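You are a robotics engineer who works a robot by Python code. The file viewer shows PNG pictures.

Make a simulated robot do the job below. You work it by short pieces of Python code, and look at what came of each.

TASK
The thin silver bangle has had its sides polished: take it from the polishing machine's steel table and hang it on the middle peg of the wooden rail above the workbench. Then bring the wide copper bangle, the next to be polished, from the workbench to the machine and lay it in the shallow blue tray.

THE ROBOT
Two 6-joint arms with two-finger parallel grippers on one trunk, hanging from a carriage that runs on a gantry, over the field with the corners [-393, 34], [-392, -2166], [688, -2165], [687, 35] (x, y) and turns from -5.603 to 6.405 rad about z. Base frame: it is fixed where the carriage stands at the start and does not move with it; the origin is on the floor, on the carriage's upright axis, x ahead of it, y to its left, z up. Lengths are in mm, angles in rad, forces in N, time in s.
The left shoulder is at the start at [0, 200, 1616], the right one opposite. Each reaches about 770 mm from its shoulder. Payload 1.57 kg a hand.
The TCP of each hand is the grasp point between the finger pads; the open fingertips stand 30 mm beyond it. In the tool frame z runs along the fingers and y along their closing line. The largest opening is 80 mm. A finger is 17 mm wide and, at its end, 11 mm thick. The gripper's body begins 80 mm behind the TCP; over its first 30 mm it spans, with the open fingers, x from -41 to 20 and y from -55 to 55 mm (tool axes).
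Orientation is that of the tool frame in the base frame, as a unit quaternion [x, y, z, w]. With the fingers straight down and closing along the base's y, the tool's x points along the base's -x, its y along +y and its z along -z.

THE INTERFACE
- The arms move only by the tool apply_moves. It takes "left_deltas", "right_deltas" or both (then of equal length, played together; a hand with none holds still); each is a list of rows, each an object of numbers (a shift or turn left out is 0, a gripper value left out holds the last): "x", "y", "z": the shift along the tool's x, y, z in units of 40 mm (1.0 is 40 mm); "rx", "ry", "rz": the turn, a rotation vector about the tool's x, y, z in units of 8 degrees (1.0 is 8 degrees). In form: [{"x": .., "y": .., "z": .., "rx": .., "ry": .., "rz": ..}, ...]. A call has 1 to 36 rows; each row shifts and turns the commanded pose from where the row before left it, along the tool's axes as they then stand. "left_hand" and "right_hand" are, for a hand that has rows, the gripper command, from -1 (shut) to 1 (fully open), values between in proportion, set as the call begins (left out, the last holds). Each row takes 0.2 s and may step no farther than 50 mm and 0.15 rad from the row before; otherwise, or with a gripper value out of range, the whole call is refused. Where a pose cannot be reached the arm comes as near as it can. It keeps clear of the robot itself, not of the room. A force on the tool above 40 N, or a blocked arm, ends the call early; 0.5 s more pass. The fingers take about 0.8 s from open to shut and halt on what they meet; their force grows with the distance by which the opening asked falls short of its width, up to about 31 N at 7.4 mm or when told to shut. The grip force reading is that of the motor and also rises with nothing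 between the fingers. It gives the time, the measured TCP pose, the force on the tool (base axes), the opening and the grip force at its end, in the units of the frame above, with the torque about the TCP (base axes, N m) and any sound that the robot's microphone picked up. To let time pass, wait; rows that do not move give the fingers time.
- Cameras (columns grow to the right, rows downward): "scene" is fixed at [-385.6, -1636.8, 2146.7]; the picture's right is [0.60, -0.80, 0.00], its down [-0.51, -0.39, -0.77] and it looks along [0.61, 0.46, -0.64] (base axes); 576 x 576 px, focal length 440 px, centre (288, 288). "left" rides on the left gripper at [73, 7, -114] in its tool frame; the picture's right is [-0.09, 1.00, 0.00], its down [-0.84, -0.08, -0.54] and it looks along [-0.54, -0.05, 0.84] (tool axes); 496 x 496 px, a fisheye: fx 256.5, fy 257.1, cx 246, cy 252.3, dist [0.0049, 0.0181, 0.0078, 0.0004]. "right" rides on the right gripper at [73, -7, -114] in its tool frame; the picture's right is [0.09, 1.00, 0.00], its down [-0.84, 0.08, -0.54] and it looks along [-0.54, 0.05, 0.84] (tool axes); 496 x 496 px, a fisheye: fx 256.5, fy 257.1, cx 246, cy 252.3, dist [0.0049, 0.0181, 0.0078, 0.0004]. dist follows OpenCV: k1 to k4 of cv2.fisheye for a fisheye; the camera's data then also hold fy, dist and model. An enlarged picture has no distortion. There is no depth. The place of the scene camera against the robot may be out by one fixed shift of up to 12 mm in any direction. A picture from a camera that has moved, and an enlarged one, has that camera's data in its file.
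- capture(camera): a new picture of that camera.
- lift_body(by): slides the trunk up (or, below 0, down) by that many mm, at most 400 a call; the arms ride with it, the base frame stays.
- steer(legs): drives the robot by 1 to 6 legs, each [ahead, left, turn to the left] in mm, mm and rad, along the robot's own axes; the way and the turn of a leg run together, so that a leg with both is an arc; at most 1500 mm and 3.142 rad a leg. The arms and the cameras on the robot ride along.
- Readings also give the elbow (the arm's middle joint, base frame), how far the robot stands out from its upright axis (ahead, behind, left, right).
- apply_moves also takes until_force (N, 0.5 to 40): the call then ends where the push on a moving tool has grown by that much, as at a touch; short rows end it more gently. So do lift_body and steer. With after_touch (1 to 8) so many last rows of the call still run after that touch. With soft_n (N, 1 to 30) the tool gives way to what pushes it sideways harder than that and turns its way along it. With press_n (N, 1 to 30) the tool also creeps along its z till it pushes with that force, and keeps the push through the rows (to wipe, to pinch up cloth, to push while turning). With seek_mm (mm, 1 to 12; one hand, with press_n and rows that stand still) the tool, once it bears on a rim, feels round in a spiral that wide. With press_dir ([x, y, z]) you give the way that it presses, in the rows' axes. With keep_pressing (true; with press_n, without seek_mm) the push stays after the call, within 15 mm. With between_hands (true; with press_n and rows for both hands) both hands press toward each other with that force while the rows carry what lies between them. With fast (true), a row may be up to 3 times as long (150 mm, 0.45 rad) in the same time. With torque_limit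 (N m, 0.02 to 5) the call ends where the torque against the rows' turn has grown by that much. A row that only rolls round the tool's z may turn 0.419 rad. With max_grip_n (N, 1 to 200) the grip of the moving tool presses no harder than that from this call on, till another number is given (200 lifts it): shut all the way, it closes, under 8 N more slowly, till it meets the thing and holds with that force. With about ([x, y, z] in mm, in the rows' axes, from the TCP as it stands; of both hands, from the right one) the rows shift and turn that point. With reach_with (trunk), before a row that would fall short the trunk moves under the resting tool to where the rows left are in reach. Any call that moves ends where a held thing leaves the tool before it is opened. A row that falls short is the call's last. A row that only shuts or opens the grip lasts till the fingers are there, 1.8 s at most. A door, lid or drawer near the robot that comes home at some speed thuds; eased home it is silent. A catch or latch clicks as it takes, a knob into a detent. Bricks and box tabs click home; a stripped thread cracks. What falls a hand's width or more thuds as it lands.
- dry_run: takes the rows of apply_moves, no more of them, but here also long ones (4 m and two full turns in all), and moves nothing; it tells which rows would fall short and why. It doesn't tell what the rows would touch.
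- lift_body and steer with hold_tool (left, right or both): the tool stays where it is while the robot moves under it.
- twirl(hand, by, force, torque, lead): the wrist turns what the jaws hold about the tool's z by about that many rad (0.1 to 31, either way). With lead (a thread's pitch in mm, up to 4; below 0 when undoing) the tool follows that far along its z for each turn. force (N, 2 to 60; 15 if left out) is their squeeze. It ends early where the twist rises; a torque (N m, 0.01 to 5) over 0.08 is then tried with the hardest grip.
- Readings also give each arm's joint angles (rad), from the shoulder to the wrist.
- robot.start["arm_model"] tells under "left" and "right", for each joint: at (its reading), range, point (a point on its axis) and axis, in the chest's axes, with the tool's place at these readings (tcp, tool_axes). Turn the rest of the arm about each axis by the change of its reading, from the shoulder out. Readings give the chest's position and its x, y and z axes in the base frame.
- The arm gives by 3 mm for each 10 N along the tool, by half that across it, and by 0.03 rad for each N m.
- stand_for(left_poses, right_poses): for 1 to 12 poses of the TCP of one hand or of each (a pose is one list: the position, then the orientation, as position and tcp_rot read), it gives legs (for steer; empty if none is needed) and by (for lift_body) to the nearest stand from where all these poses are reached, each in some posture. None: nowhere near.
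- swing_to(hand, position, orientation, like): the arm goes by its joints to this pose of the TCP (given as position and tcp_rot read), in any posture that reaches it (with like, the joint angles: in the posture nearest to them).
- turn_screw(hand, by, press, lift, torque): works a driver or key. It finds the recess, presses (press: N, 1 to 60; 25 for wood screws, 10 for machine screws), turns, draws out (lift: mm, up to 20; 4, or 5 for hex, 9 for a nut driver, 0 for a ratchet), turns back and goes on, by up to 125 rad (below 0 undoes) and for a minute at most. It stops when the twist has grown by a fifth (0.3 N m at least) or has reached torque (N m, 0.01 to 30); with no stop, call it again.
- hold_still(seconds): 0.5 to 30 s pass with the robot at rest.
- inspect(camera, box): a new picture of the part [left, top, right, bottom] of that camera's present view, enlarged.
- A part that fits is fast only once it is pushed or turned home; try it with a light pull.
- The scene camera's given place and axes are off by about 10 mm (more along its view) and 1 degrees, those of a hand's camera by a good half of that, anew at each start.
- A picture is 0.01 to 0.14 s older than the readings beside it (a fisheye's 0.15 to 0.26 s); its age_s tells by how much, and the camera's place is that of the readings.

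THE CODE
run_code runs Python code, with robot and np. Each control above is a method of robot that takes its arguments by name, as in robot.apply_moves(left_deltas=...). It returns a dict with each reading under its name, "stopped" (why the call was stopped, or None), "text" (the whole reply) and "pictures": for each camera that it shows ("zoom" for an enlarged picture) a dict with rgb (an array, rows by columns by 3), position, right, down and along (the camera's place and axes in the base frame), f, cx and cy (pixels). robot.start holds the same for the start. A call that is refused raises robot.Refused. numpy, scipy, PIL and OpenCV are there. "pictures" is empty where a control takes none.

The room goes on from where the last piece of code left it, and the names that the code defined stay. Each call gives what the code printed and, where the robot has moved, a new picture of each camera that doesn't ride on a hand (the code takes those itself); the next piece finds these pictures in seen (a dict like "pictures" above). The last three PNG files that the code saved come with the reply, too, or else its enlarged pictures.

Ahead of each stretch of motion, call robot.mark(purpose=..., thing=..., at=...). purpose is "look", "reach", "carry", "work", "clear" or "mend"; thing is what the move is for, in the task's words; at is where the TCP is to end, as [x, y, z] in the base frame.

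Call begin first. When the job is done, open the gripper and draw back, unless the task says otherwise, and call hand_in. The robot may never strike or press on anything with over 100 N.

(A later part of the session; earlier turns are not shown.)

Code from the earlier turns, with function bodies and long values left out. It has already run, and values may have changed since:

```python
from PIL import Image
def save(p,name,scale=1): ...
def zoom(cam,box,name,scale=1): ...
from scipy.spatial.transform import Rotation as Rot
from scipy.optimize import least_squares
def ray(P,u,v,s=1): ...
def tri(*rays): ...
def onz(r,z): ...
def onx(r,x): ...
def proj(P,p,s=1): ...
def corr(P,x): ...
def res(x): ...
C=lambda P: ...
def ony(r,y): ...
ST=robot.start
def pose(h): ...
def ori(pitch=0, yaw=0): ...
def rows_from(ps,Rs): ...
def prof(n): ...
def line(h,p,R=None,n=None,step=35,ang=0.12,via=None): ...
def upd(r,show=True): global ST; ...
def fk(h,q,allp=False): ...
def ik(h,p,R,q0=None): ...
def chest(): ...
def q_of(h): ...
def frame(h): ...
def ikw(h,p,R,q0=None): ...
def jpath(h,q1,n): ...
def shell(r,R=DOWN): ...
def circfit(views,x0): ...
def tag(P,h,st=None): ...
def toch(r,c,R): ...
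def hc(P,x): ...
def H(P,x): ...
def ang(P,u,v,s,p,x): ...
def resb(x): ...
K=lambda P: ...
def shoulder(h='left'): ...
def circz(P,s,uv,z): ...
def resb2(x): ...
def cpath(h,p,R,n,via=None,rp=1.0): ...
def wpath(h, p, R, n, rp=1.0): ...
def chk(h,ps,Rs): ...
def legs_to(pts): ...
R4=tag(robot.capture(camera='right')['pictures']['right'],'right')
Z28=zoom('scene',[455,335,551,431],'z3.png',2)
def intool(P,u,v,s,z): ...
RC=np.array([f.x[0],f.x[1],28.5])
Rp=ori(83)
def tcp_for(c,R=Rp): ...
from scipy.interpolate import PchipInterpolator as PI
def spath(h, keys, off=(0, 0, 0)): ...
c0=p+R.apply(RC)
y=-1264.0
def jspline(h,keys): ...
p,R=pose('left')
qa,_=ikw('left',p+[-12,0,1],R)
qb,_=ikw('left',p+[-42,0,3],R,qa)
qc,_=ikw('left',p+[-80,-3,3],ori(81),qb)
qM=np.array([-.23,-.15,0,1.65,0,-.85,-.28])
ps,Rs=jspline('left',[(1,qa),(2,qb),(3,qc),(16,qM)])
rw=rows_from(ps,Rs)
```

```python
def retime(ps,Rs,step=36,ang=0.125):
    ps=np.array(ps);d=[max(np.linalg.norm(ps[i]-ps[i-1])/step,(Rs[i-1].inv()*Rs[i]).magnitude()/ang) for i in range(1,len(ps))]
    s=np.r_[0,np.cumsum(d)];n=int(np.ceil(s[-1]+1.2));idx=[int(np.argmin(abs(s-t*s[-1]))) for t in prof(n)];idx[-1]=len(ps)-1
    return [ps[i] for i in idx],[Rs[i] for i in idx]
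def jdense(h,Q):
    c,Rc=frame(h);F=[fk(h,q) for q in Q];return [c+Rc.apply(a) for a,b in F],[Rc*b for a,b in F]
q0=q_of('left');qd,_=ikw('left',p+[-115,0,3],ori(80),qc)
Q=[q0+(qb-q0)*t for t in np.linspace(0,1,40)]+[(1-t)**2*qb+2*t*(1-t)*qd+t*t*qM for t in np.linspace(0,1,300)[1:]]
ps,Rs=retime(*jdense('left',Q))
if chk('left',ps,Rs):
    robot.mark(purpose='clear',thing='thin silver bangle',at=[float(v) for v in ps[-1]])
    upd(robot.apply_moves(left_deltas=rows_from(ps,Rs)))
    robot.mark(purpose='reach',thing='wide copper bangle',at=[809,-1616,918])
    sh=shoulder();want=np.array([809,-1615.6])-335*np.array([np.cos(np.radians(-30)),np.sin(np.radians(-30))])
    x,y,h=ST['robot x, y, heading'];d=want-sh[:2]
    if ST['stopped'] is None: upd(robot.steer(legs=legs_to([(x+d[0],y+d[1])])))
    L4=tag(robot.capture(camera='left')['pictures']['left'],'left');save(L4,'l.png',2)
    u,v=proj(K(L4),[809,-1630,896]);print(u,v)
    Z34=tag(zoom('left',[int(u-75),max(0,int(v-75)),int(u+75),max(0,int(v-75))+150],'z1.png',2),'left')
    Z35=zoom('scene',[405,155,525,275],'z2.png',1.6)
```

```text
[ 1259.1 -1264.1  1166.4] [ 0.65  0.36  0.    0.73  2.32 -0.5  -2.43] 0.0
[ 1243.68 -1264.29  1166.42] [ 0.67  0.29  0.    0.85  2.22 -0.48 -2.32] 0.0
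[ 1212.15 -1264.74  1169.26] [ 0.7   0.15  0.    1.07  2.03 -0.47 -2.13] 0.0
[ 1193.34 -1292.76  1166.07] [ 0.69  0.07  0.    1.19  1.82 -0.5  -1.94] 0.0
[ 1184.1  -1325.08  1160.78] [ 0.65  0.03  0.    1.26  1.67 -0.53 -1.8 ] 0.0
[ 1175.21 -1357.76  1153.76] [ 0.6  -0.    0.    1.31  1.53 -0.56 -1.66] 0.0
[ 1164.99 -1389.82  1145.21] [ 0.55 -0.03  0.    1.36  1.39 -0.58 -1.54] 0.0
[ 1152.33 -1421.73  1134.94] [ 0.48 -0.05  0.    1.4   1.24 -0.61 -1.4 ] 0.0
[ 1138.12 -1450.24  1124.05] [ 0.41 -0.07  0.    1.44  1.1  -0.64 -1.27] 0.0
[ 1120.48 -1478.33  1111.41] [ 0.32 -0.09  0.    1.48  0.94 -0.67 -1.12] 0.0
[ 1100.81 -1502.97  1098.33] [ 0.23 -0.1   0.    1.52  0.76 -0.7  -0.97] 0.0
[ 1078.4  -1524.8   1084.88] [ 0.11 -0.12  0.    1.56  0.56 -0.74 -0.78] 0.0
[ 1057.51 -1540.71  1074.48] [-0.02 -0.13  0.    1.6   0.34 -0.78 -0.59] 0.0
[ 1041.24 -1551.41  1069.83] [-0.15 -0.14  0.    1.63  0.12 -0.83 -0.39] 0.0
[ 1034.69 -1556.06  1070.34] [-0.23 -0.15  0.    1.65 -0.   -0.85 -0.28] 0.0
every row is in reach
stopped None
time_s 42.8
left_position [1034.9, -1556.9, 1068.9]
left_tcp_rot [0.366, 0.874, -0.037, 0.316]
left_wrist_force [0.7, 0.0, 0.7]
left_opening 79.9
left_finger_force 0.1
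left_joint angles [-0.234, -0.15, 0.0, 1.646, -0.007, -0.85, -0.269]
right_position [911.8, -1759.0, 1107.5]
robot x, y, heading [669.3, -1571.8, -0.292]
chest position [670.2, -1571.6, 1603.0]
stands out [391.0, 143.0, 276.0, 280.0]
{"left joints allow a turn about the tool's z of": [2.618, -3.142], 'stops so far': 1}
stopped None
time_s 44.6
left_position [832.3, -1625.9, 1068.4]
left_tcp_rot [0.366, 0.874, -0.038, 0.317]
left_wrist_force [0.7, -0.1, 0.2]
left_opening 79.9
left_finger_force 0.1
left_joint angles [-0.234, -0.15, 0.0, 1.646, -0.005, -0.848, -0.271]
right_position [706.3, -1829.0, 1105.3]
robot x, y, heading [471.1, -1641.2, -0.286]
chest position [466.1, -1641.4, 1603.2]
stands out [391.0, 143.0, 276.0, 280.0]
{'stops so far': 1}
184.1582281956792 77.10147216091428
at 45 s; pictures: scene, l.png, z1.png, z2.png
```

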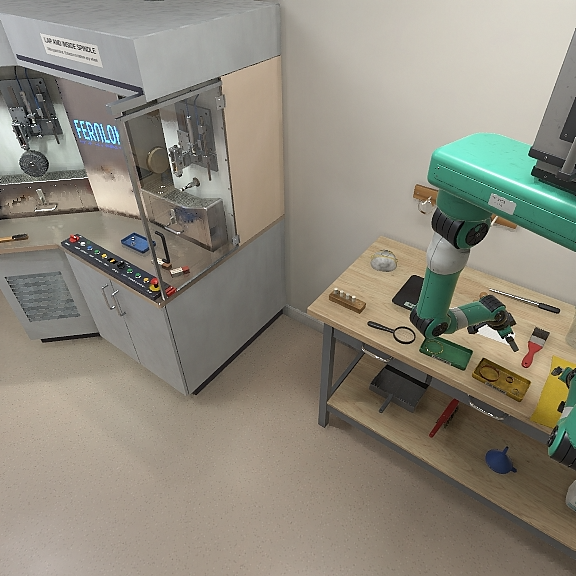

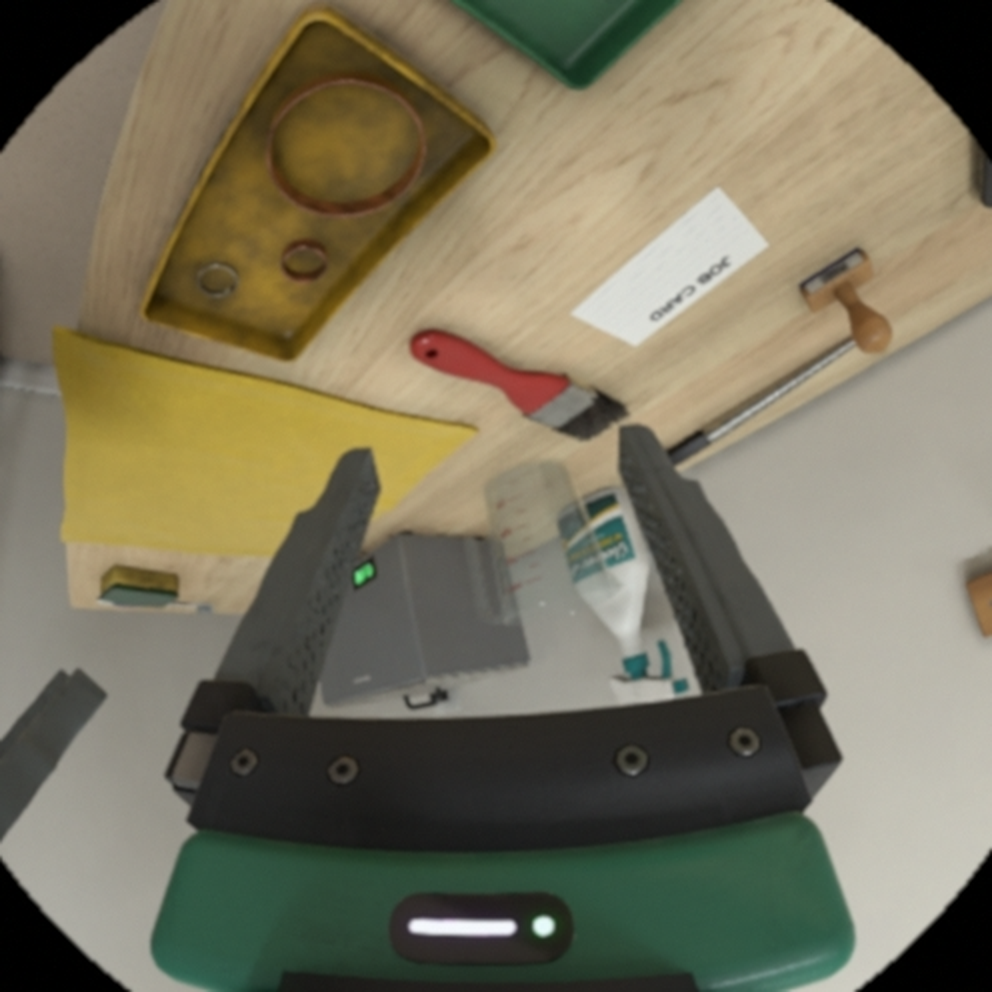

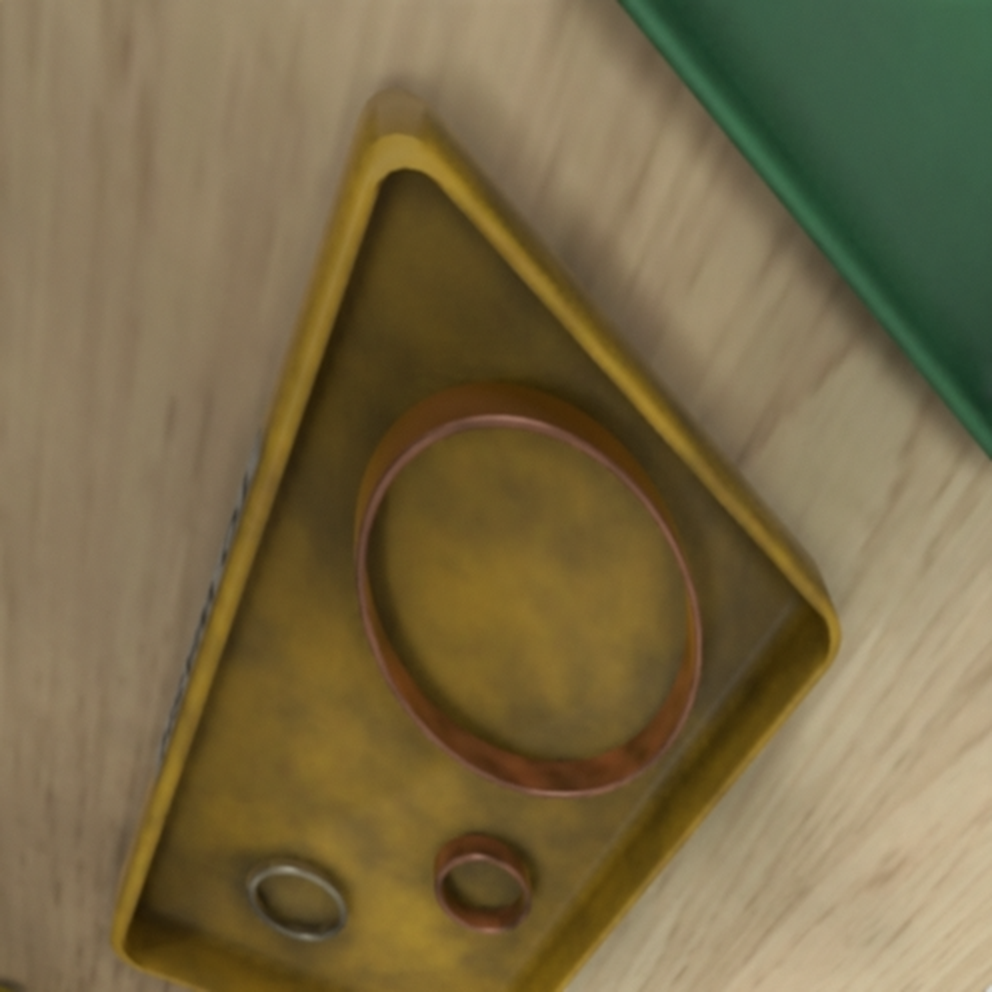

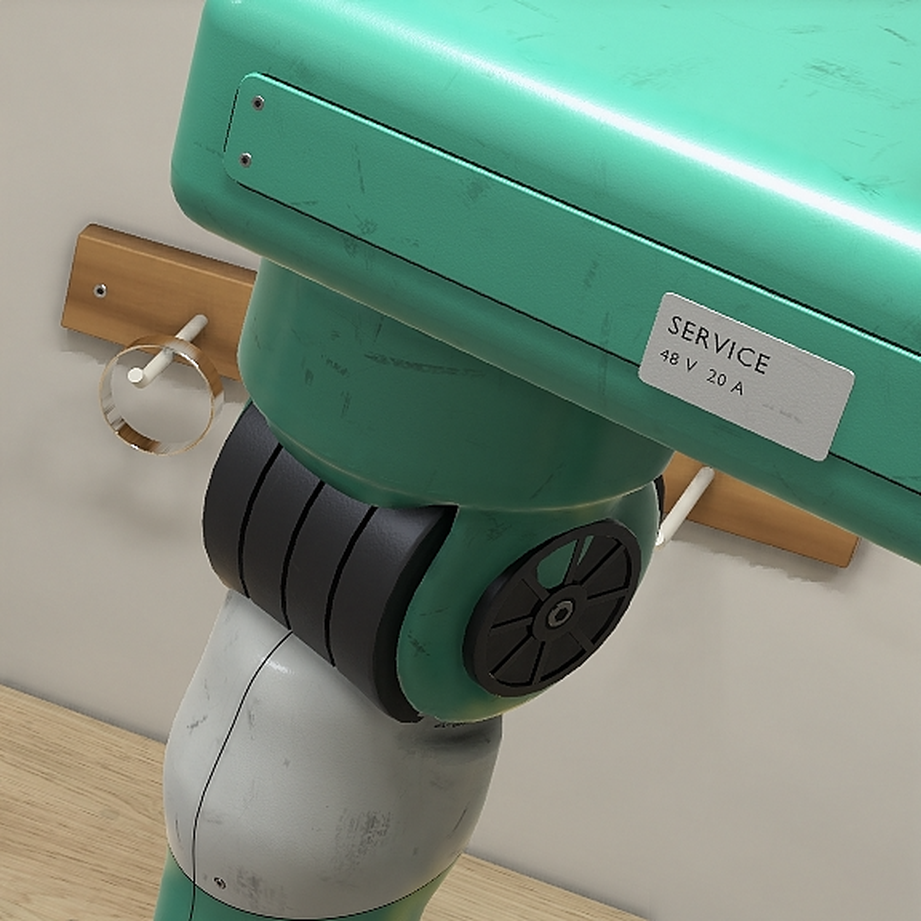

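```python
R5=tag(robot.capture(camera='right')['pictures']['right'],'right');save(R5,'r.png',2)
def zat(h,P,pt,w,name):
    u,v=proj(K(P),pt);a=int(np.clip(u-w/2,0,496-w));b=int(np.clip(v-w/2,0,496-w));return tag(zoom(h,[a,b,a+w,b+w],name,2),h)
Z36=zat('right',R5,[809,-1630,896],110,'z1.png')
Z37=zat('right',R5,[1290,-1264,1165],60,'z2.png')
print('card',tri(ray(K(L4),572,314,2),ray(K(R4),662,186,2)),tri(ray(K(L4),720,187,2),ray(K(R4),843,187,2)))
uvG=[(362,570),(390,470),(500,420),(610,465),(680,560),(697,660),(650,762),(560,793),(460,757),(385,665)]
print('small copper',tri(ray(K(Z34),484,893,2),ray(C(Z28),659,528,2)))
for z in (893,896,900):print(z,circz(Z34,2,uvG,z))
print([onz(ray(K(Z34),u,v,2),902) for u,v in((378,195),(445,195),(820,615),(825,662),(560,985),(130,930))])
```

```text
card (array([  975.5 , -1650.92,   901.75]), [2.1, 2.1]) (array([  963.63, -1526.47,   902.84]), [2.2, 2.2])
small copper (array([  803.84, -1682.31,   917.49]), [3.9, 3.9])
893 (array([  801.24, -1635.83,    35.35]), array([-0.03,  0.42,  0.08, -0.18, -0.21, -0.02,  0.31,  0.04, -0.13, -0.27]))
896 (array([  800.33, -1634.57,    34.88]), array([-0.03,  0.42,  0.08, -0.18, -0.21, -0.02,  0.31,  0.04, -0.13, -0.27]))
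900 (array([  799.11, -1632.88,    34.26]), array([-0.03,  0.41,  0.07, -0.18, -0.21, -0.02,  0.3 ,  0.04, -0.13, -0.27]))
[array([  753.97, -1592.69,   902.  ]), array([  761.48, -1586.45,   902.  ]), array([  845.68, -1591.95,   902.  ]), array([  853.04, -1598.25,   902.  ]), array([  844.64, -1716.25,   902.  ]), array([  743.48, -1754.02,   902.  ])]
at 45 s; pictures: r.png, z1.png, z2.png
```

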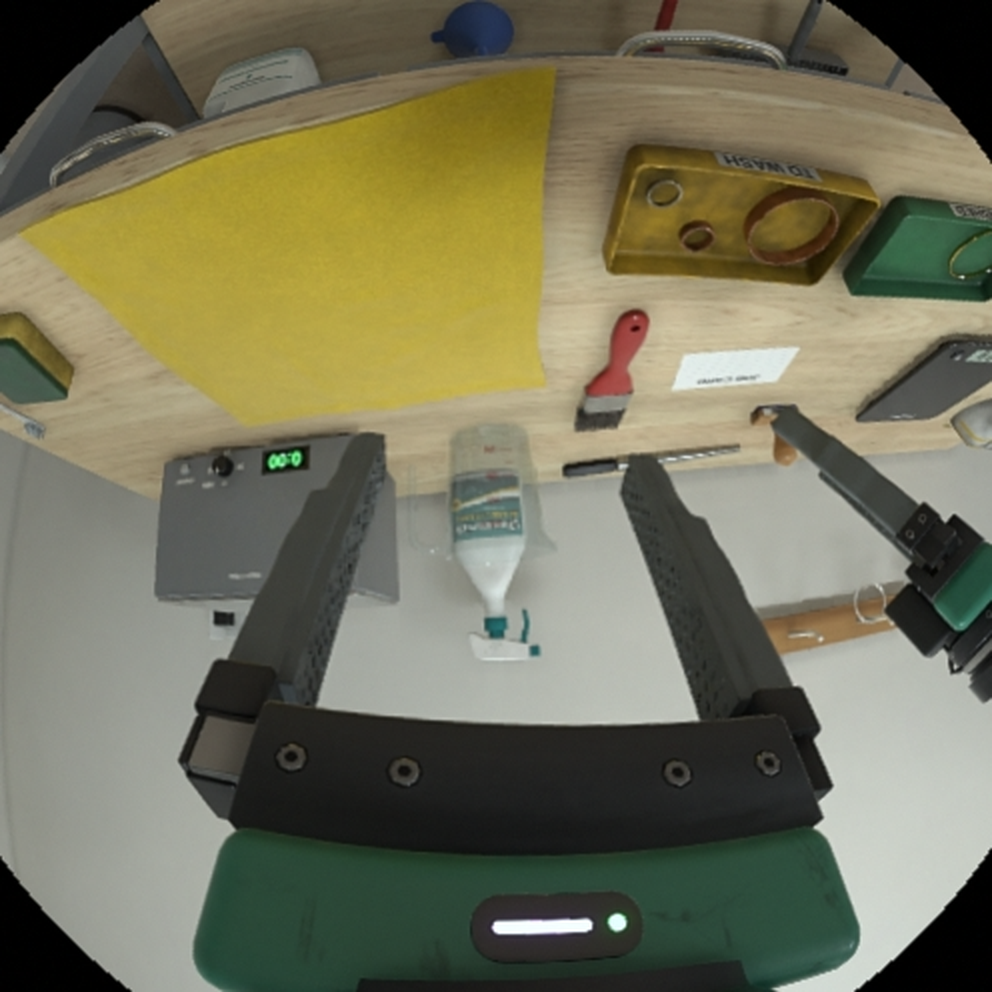

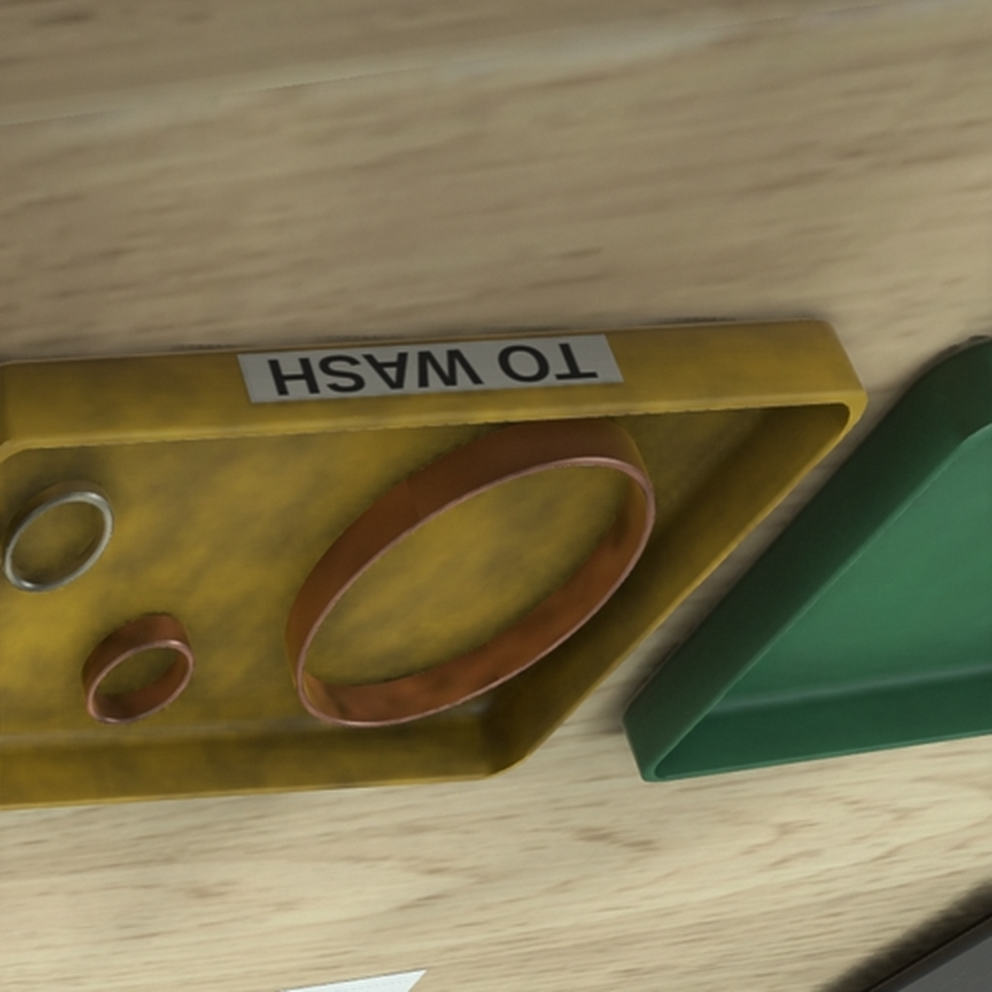

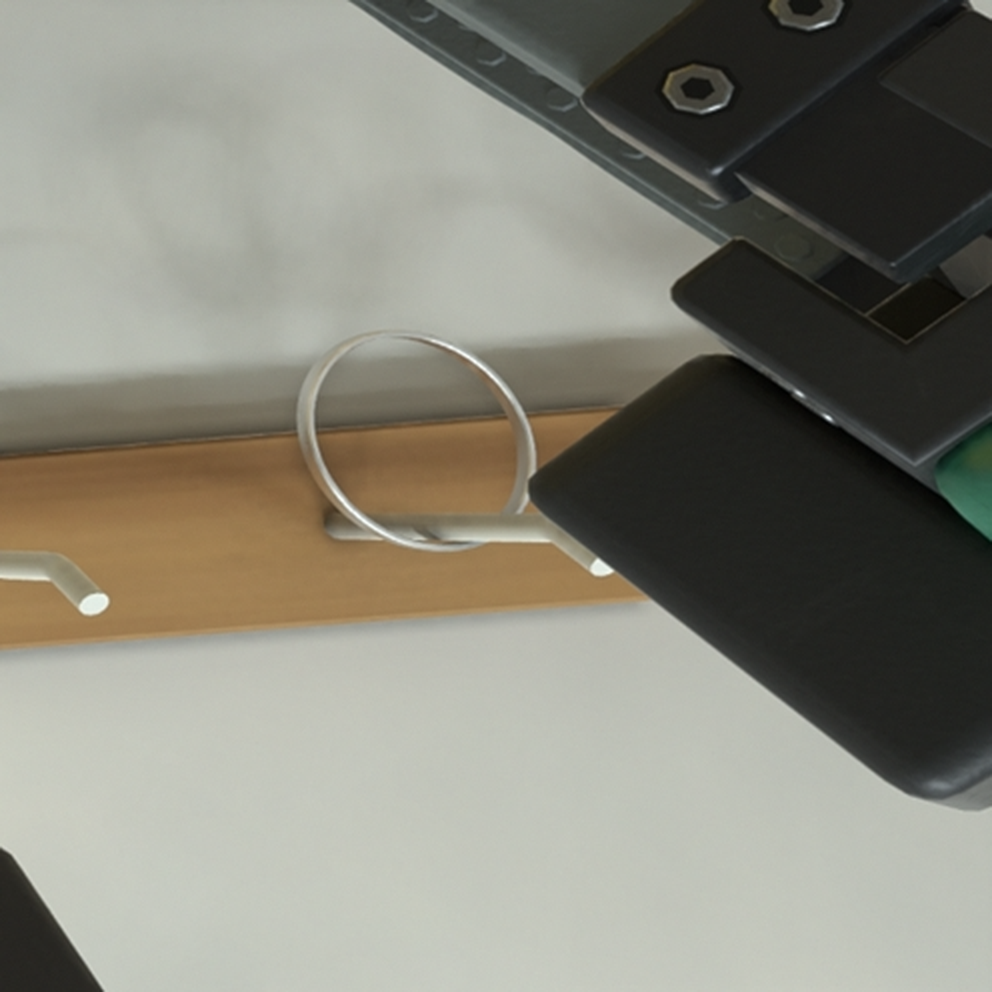

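```python
uvH=[(300,680),(345,592),(430,516),(520,473),(595,459),(652,505),(615,587),(530,662),(440,708),(360,723)]
CB,fe=circfit([(K(Z34),2,uvG),(K(Z36),2,uvH)],[796,-1628,910,33]);print(CB,fe)
print('small copper',tri(ray(K(Z34),484,893,2),ray(K(Z36),139,682,2)),'small steel',tri(ray(K(Z34),298,903,2),ray(K(Z36),58,541,2)))
print('rim corner',tri(ray(K(Z34),405,168,2),ray(K(Z36),848,409,2)),tri(ray(K(Z34),835,640,2),ray(K(Z36),510,769,2)))
t=onz(ray(K(Z36),430,516,2),CB[2]);print('top',t,'bottom',onx(ray(K(Z36),405,475,2),t[0]))
for z in (915,918):
    print([onz(ray(K(Z34),u,v,2),z) for u,v in((378,195),(445,195),(820,615),(825,662),(560,985),(130,930))])
print(shoulder(),np.hypot(*(CB[:2]-shoulder()[:2])),shell(np.hypot(*(CB[:2]-shoulder()[:2]))))
```

```text
[  793.63 -1626.17   914.41    31.97] [-0.87 -0.81 -1.05 -0.8  -0.13  0.71  1.56  1.2   0.4  -0.55 -0.73 -1.1   0.47  0.75  1.33  1.22  0.68 -0.18 -0.84 -1.27]
small copper (array([  808.92, -1690.74,   909.94]), [1.0, 1.0]) small steel (array([  772.92, -1720.53,   906.05]), [1.1, 1.1])
rim corner (array([  753.07, -1583.  ,   920.53]), [1.2, 1.2]) (array([  839.62, -1587.92,   921.57]), [1.5, 1.5])
top [  768.97 -1647.26   914.41] bottom [  768.97 -1649.32   902.86]
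[array([  752.69, -1589.55,   915.  ]), array([  759.75, -1583.68,   915.  ]), array([  838.91, -1588.85,   915.  ]), array([  845.84, -1594.77,   915.  ]), array([  837.94, -1705.72,   915.  ]), array([  742.82, -1741.24,   915.  ])]
[array([  752.39, -1588.82,   918.  ]), array([  759.35, -1583.04,   918.  ]), array([  837.35, -1588.13,   918.  ]), array([  844.17, -1593.97,   918.  ]), array([  836.39, -1703.29,   918.  ]), array([  742.67, -1738.29,   918.  ])]
[  522.77 -1448.68  1602.42] 323.8340656747723 (-660, -654)
at 45 s; pictures: none, as the robot has not moved
```

```python
Rg=ori(14,-52);TIP=np.array([0,0,30.])
cc=np.array([794.7,-1627.0])
def tcp_tip(t,R): return np.array(t,float)-R.apply(TIP)
fw=np.array([np.cos(np.radians(-52)),np.sin(np.radians(-52))])
txy=cc+1.2*fw
for z in (940,930,907):print(ikw('left',tcp_tip([*txy,z],Rg),Rg))
ps,Rs=cpath('left',tcp_tip([*txy,936],Rg),Rg,6,rp=1.2)
if chk('left',ps,Rs):
    robot.mark(purpose='reach',thing='wide copper bangle',at=[float(v) for v in tcp_tip([*txy,907],Rg)])
    upd(robot.apply_moves(left_deltas=rows_from(ps,Rs),left_hand=0.825))
    Z38=tag(zoom('left',[140,120,360,340],'z1.png',2),'left')
    Z39=zat('right',R5,[800,-1628,915],100,'z2.png')
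```

```text
(array([-0.22,  0.09,  0.  ,  1.09,  0.11, -0.96, -0.46]), 2.4710858624621794)
(array([-0.22,  0.12,  0.  ,  1.02,  0.12, -0.92, -0.46]), 2.5759208090953414e-10)
(array([-0.22,  0.19,  0.  ,  0.8 ,  0.13, -0.77, -0.49]), 4.667211078499137e-12)
[  832.3 -1625.9  1068.4] [-0.23 -0.15  0.    1.65 -0.01 -0.85 -0.27] 0.0
[  828.33 -1625.55  1058.47] [-0.23 -0.14  0.    1.61  0.   -0.85 -0.28] 0.0
[  820.38 -1624.84  1038.6 ] [-0.23 -0.11  0.    1.53  0.03 -0.87 -0.32] 0.0
[  811.64 -1624.06  1016.75] [-0.23 -0.07  0.    1.43  0.06 -0.9  -0.36] 0.0
[  802.89 -1623.29   994.9 ] [-0.22 -0.01  0.    1.31  0.08 -0.93 -0.4 ] 0.0
[  794.94 -1622.58   975.04] [-0.22  0.06  0.    1.16  0.11 -0.95 -0.44] 0.0
[  790.97 -1622.23   965.11] [-0.22  0.1   0.    1.07  0.11 -0.95 -0.46] 0.0
every row is in reach
stopped None
time_s 46.6
left_position [790.2, -1621.2, 966.9]
left_tcp_rot [0.434, 0.893, -0.053, 0.108]
left_wrist_force [0.4, -0.1, 0.6]
left_opening 72.7
left_finger_force 0.1
left_joint angles [-0.218, 0.101, 0.0, 1.077, 0.113, -0.958, -0.456]
right_position [705.9, -1829.2, 1105.3]
robot x, y, heading [470.7, -1641.4, -0.286]
chest position [465.7, -1641.6, 1603.2]
stands out [345.0, 143.0, 275.0, 280.0]
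{"left joints allow a turn about the tool's z of": [2.443, -3.316], 'stops so far': 1}
at 47 s; pictures: scene, z1.png, z2.png
```

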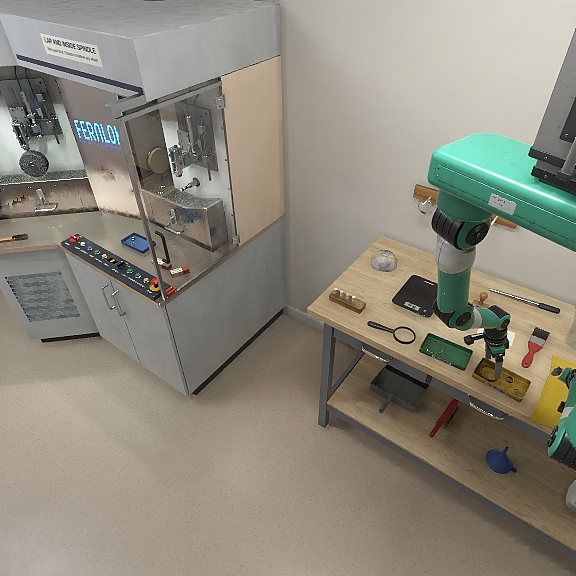

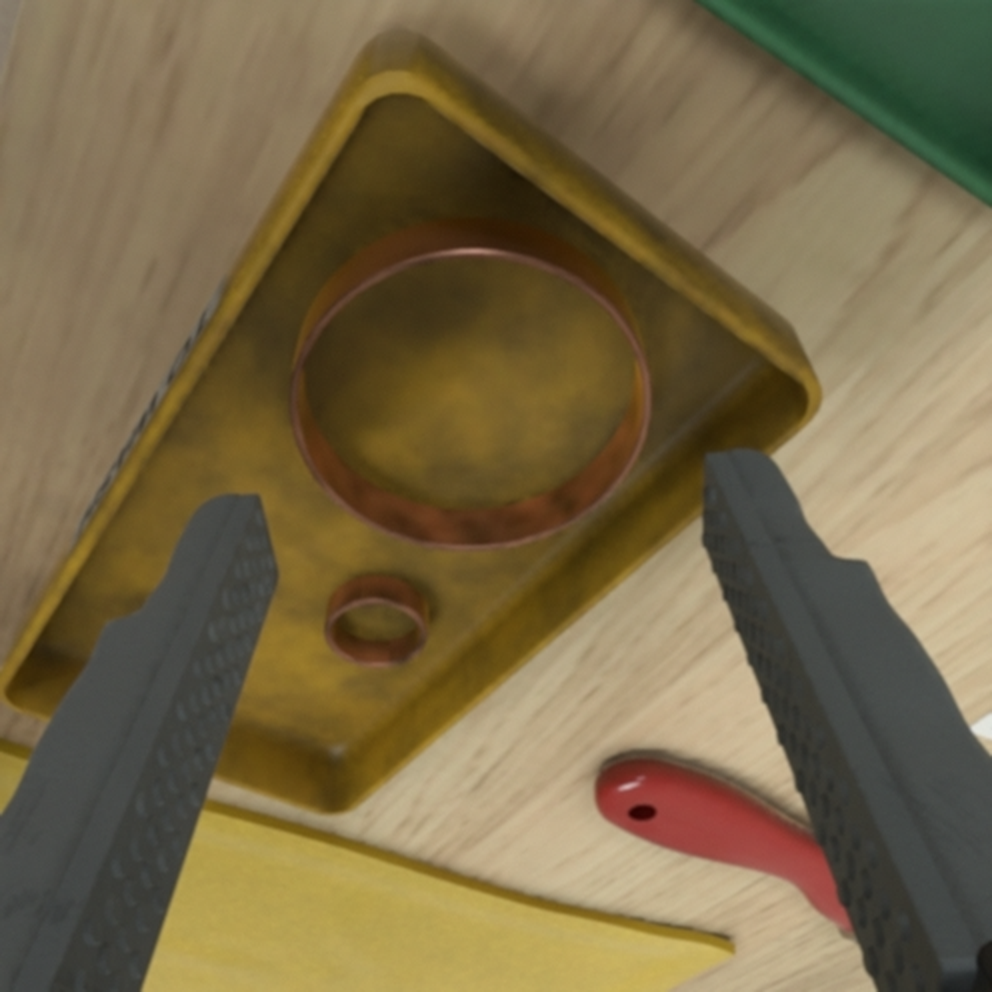

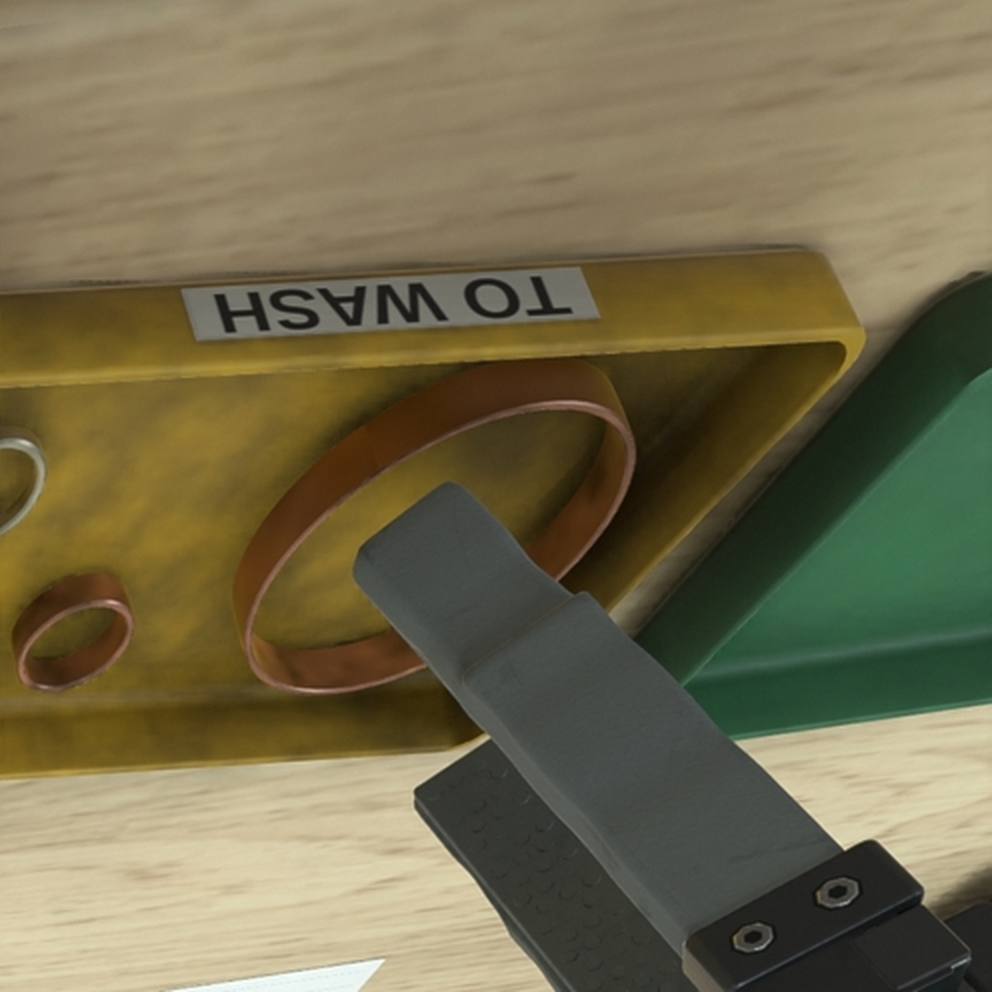

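```python
uvI=[(295,400),(340,302),(475,251),(600,299),(647,400),(595,502),(470,547),(345,507)]
print(circfit([(K(Z34),2,uvG),(K(Z38),2,uvI)],CB)[0],circfit([(K(Z36),2,uvH),(K(Z38),2,uvI)],CB)[0])
for z in (912,914,916):print(z,circz(Z38,2,uvI,z))
print([onz(ray(K(Z38),u,v,2),920.5) for u,v in((362,110),(425,100),(797,383),(800,420),(370,785),(10,688))])
from PIL import ImageDraw
im=Image.open('z1.png');d=ImageDraw.Draw(im)
c=circz(Z38,2,uvI,914)[0]
for z,col in((920.5,'red'),(914,'cyan')):
  for sg in(-1,1):
    P=[tuple(proj(K(Z38),np.r_[c[:2],z]+ori(0,-52).apply([x,sg*y,0]),2)) for x,y in((8.5,36.4),(8.5,47.4),(-8.5,47.4),(-8.5,36.4),(8.5,36.4))];d.line(P,fill=col,width=2)
im.save('o.png')
p,R=pose('left');print(p+R.apply(TIP),proj(K(Z39),p+R.apply([-8.5,36.4,30]),2))
```

```text
[  798.28 -1633.87   898.78    34.67] [  791.32 -1625.38   914.8     31.71]
912 (array([  791.45, -1626.64,    32.12]), array([-0.31, -0.05,  0.25, -0.09,  0.02, -0.1 , -0.02,  0.3 ]))
914 (array([  790.64, -1625.44,    31.69]), array([-0.3 , -0.05,  0.25, -0.09,  0.02, -0.1 , -0.02,  0.29]))
916 (array([  789.83, -1624.25,    31.26]), array([-0.3 , -0.05,  0.24, -0.08,  0.02, -0.1 , -0.02,  0.29]))
[array([  748.49, -1586.53,   920.5 ]), array([  755.05, -1580.93,   920.5 ]), array([  831.16, -1586.58,   920.5 ]), array([  837.24, -1591.75,   920.5 ]), array([  826.58, -1730.69,   920.5 ]), array([  739.16, -1736.68,   920.5 ])]
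[  794.61 -1626.85   937.77] [421.01 788.91]
at 47 s; pictures: o.png
```

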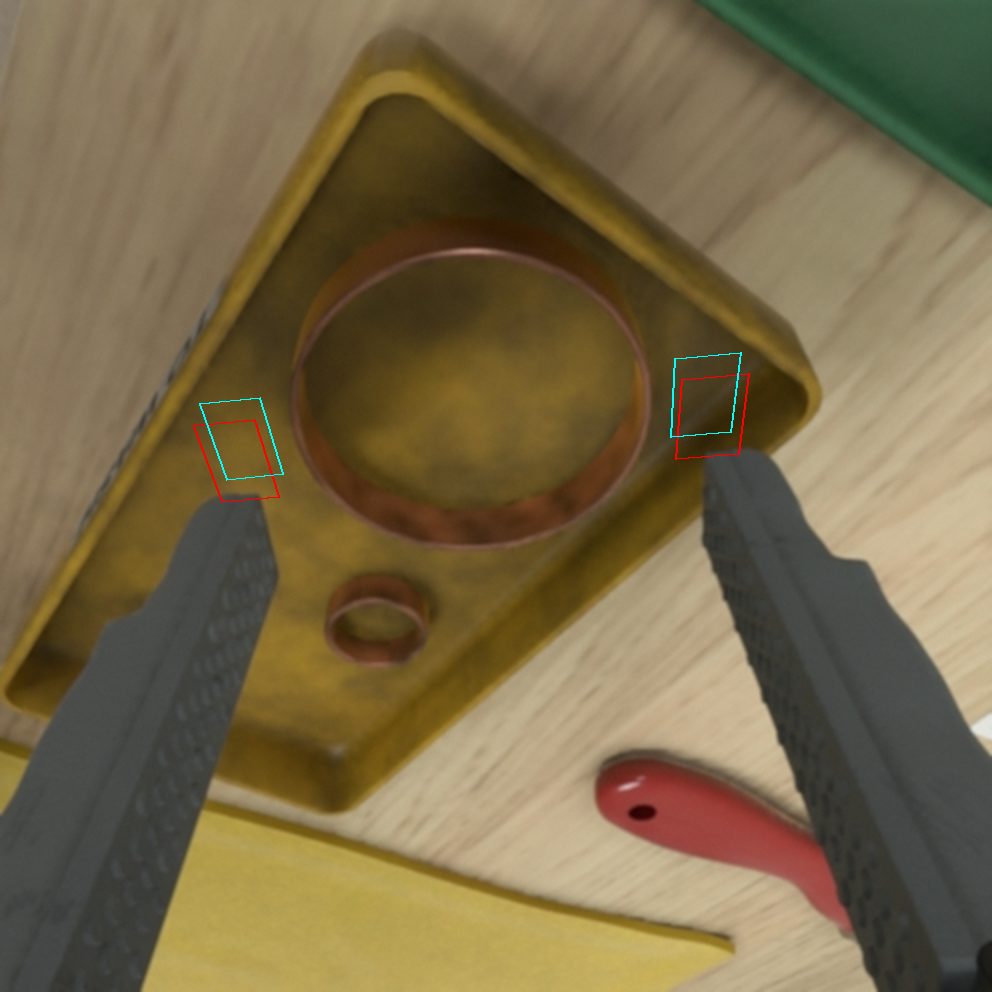

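```python
c=np.array([790.8,-1625.4])
ps,Rs=spath('left',[(1,[*(c-1.0*fw),926],Rg),(2,[*(c),916],Rg),(3,[*(c+1.5*fw),907],Rg)],TIP)
upd(robot.apply_moves(left_deltas=rows_from(ps,Rs),until_force=4))
p,R=pose('left');print(p+R.apply(TIP))
Z40=tag(zoom('left',[140,120,360,340],'z1.png',2),'left')
Z41=zat('right',R5,[800,-1628,915],100,'z2.png')
```

```text
stopped None
time_s 48.5
left_position [787.2, -1620.0, 935.3]
left_tcp_rot [0.435, 0.892, -0.055, 0.11]
left_wrist_force [0.0, 0.2, -0.2]
left_opening 72.7
left_finger_force 0.0
left_joint angles [-0.218, 0.178, 0.0, 0.808, 0.141, -0.763, -0.492]
right_position [705.8, -1829.2, 1105.3]
robot x, y, heading [470.7, -1641.4, -0.286]
chest position [465.7, -1641.6, 1603.2]
stands out [342.0, 143.0, 275.0, 280.0]
{"left joints allow a turn about the tool's z of": [2.443, -3.491], 'stops so far': 1}
[  791.65 -1625.81   906.21]
at 48 s; pictures: scene, z1.png, z2.png
```

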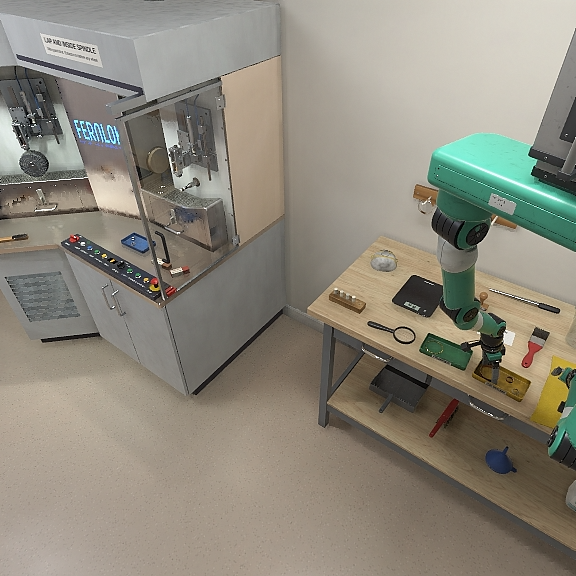

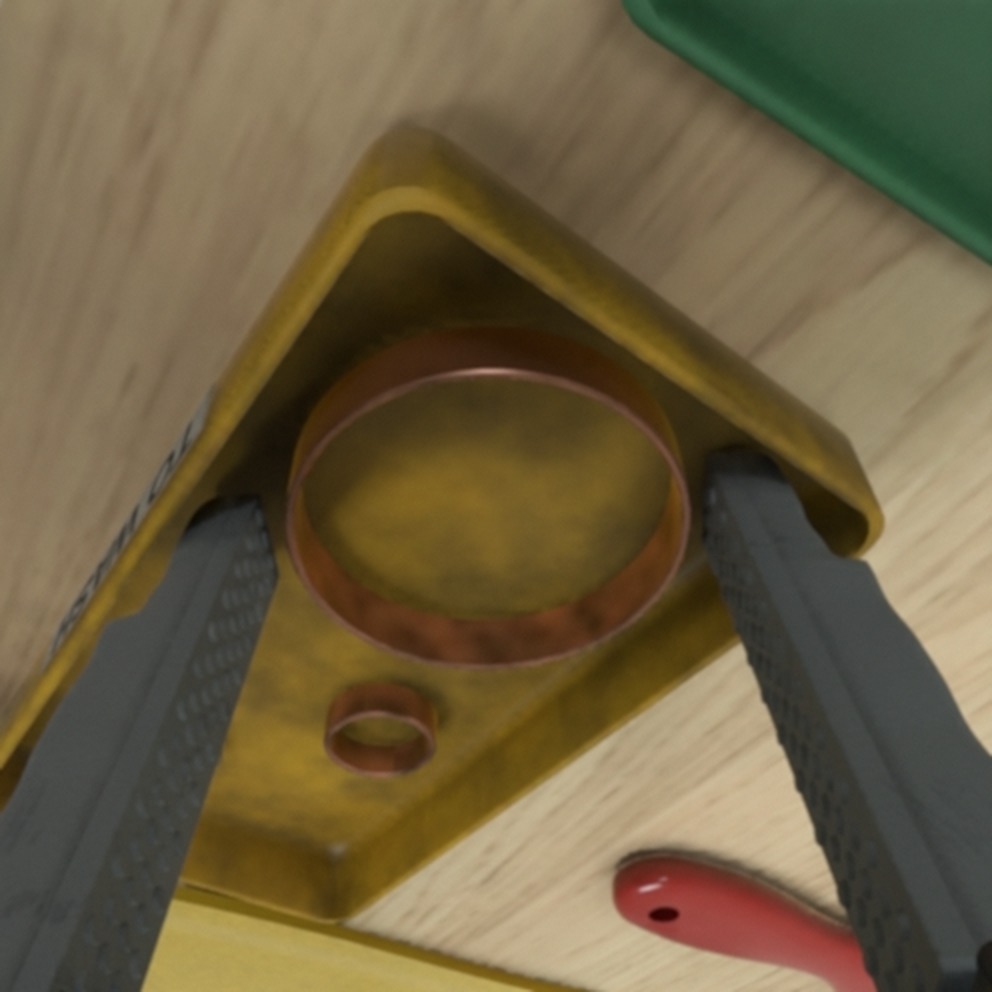

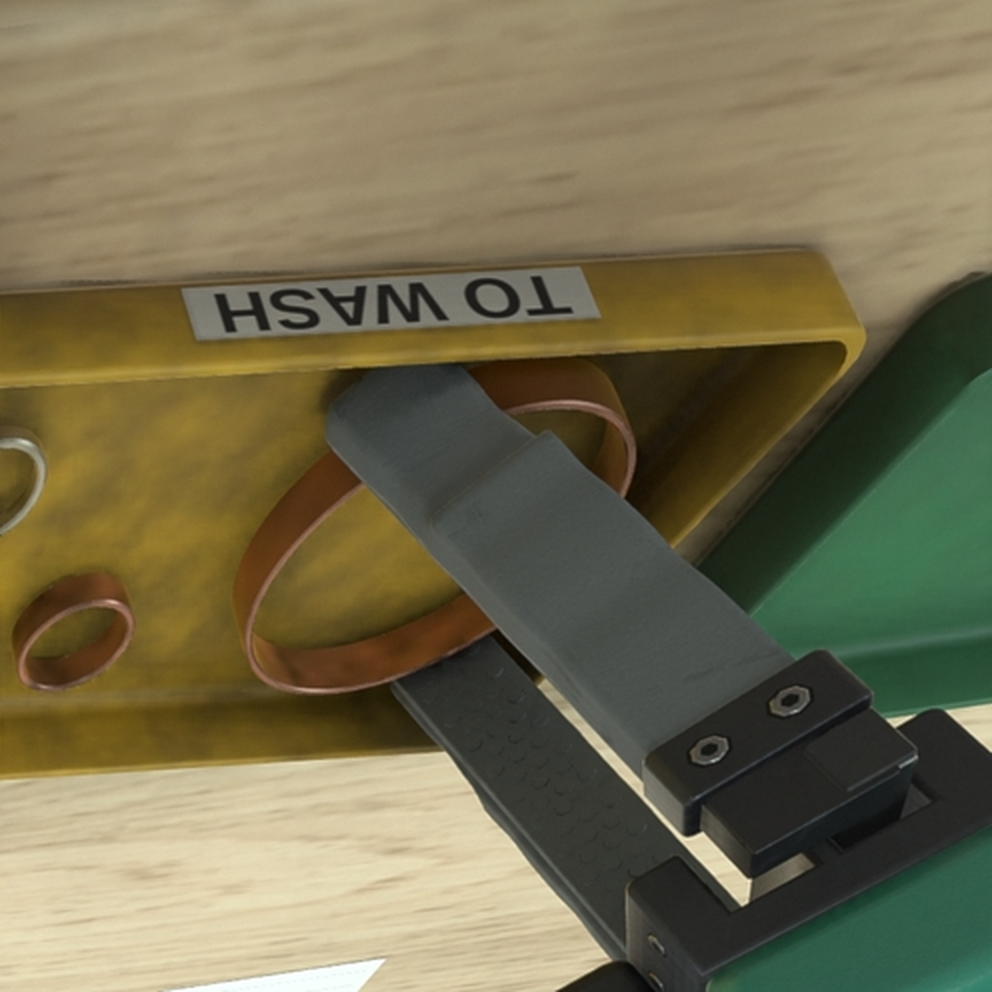

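```python
upd(robot.apply_moves(left_deltas=[{}],left_hand=-1,max_grip_n=14),False);print(ST['left_opening'],ST['left_finger_force'],ST['stopped'])
p,R=pose('left');PG,RG=p,R
RC2=R.inv().apply(np.r_[c,903.3]-p);print('bangle bottom centre in tool',RC2)
Rl=ori(14.1,-35);PL=np.array([663.5,97,813.5])-Rl.apply(RC2);print('place tcp',PL)
x,y,h=ST['robot x, y, heading'];ch=chest()[0]
tg=np.r_[PL[:2]-[243,10]+ch[:2],ch[2]-618]
print(ikw('left',tg,Rl))
ps,Rs=spath('left',[(1,p+[0,0,10],R),(2,p+[0,0,27],ori(15,-52)),(3,p+[14,8,41],ori(17,-49)),(6,tg+[-9,-7,1],ori(14.5,-37)),(7,tg,Rl)])
if chk('left',ps,Rs) and 62<ST['left_opening']<68:
    robot.mark(purpose='carry',thing='wide copper bangle',at=[float(v) for v in PL])
    upd(robot.apply_moves(left_deltas=rows_from(ps,Rs)))
Z42=tag(zoom('left',[140,120,360,340],'z1.png',2),'left')
Z43=zoom('scene',[435,300,555,420],'z2.png',1.6)
```

```text
65.3 14.7 None
bangle bottom centre in tool [ 1.7  -0.43 32.68]
place tcp [658.57 100.97 845.6 ]
(array([ 0.07,  0.28,  0.  ,  0.91,  0.11, -0.96, -0.44]), 0.9042921485537796)
[  787.3 -1620.1   935.4] [-0.22  0.18  0.    0.81  0.14 -0.76 -0.49] 0.0
[  787.3 -1620.1   945.4] [-0.22  0.14  0.    0.92  0.13 -0.83 -0.48] 0.0
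[  787.3 -1620.1   962.4] [-0.21  0.08  0.    1.08  0.13 -0.92 -0.47] 0.0
[  801.3 -1612.1   976.4] [-0.16  0.06  0.    1.16  0.14 -0.95 -0.47] 0.0
[  824.5  -1595.43   981.57] [-0.09  0.11  0.    1.12  0.14 -0.96 -0.47] 2.6
[  852.23 -1573.61   984.97] [-0.01  0.18  0.    1.03  0.13 -0.96 -0.47] 4.6
[  872.27 -1557.63   986.2 ] [ 0.05  0.25  0.    0.95  0.12 -0.96 -0.46] 3.4
[  881.27 -1550.63   985.2 ] [ 0.07  0.28  0.    0.91  0.11 -0.96 -0.44] 0.9
left hand would fall short: row 5 (row 5: joint 5 at its end (1 is at the shoulder); short by 36.0 mm and 0.087 rad; another posture of the arm reaches the last pose; with reach_with the robot looks for a place from which the rows are in reach)
at 50 s; pictures: scene, z1.png, z2.png
```

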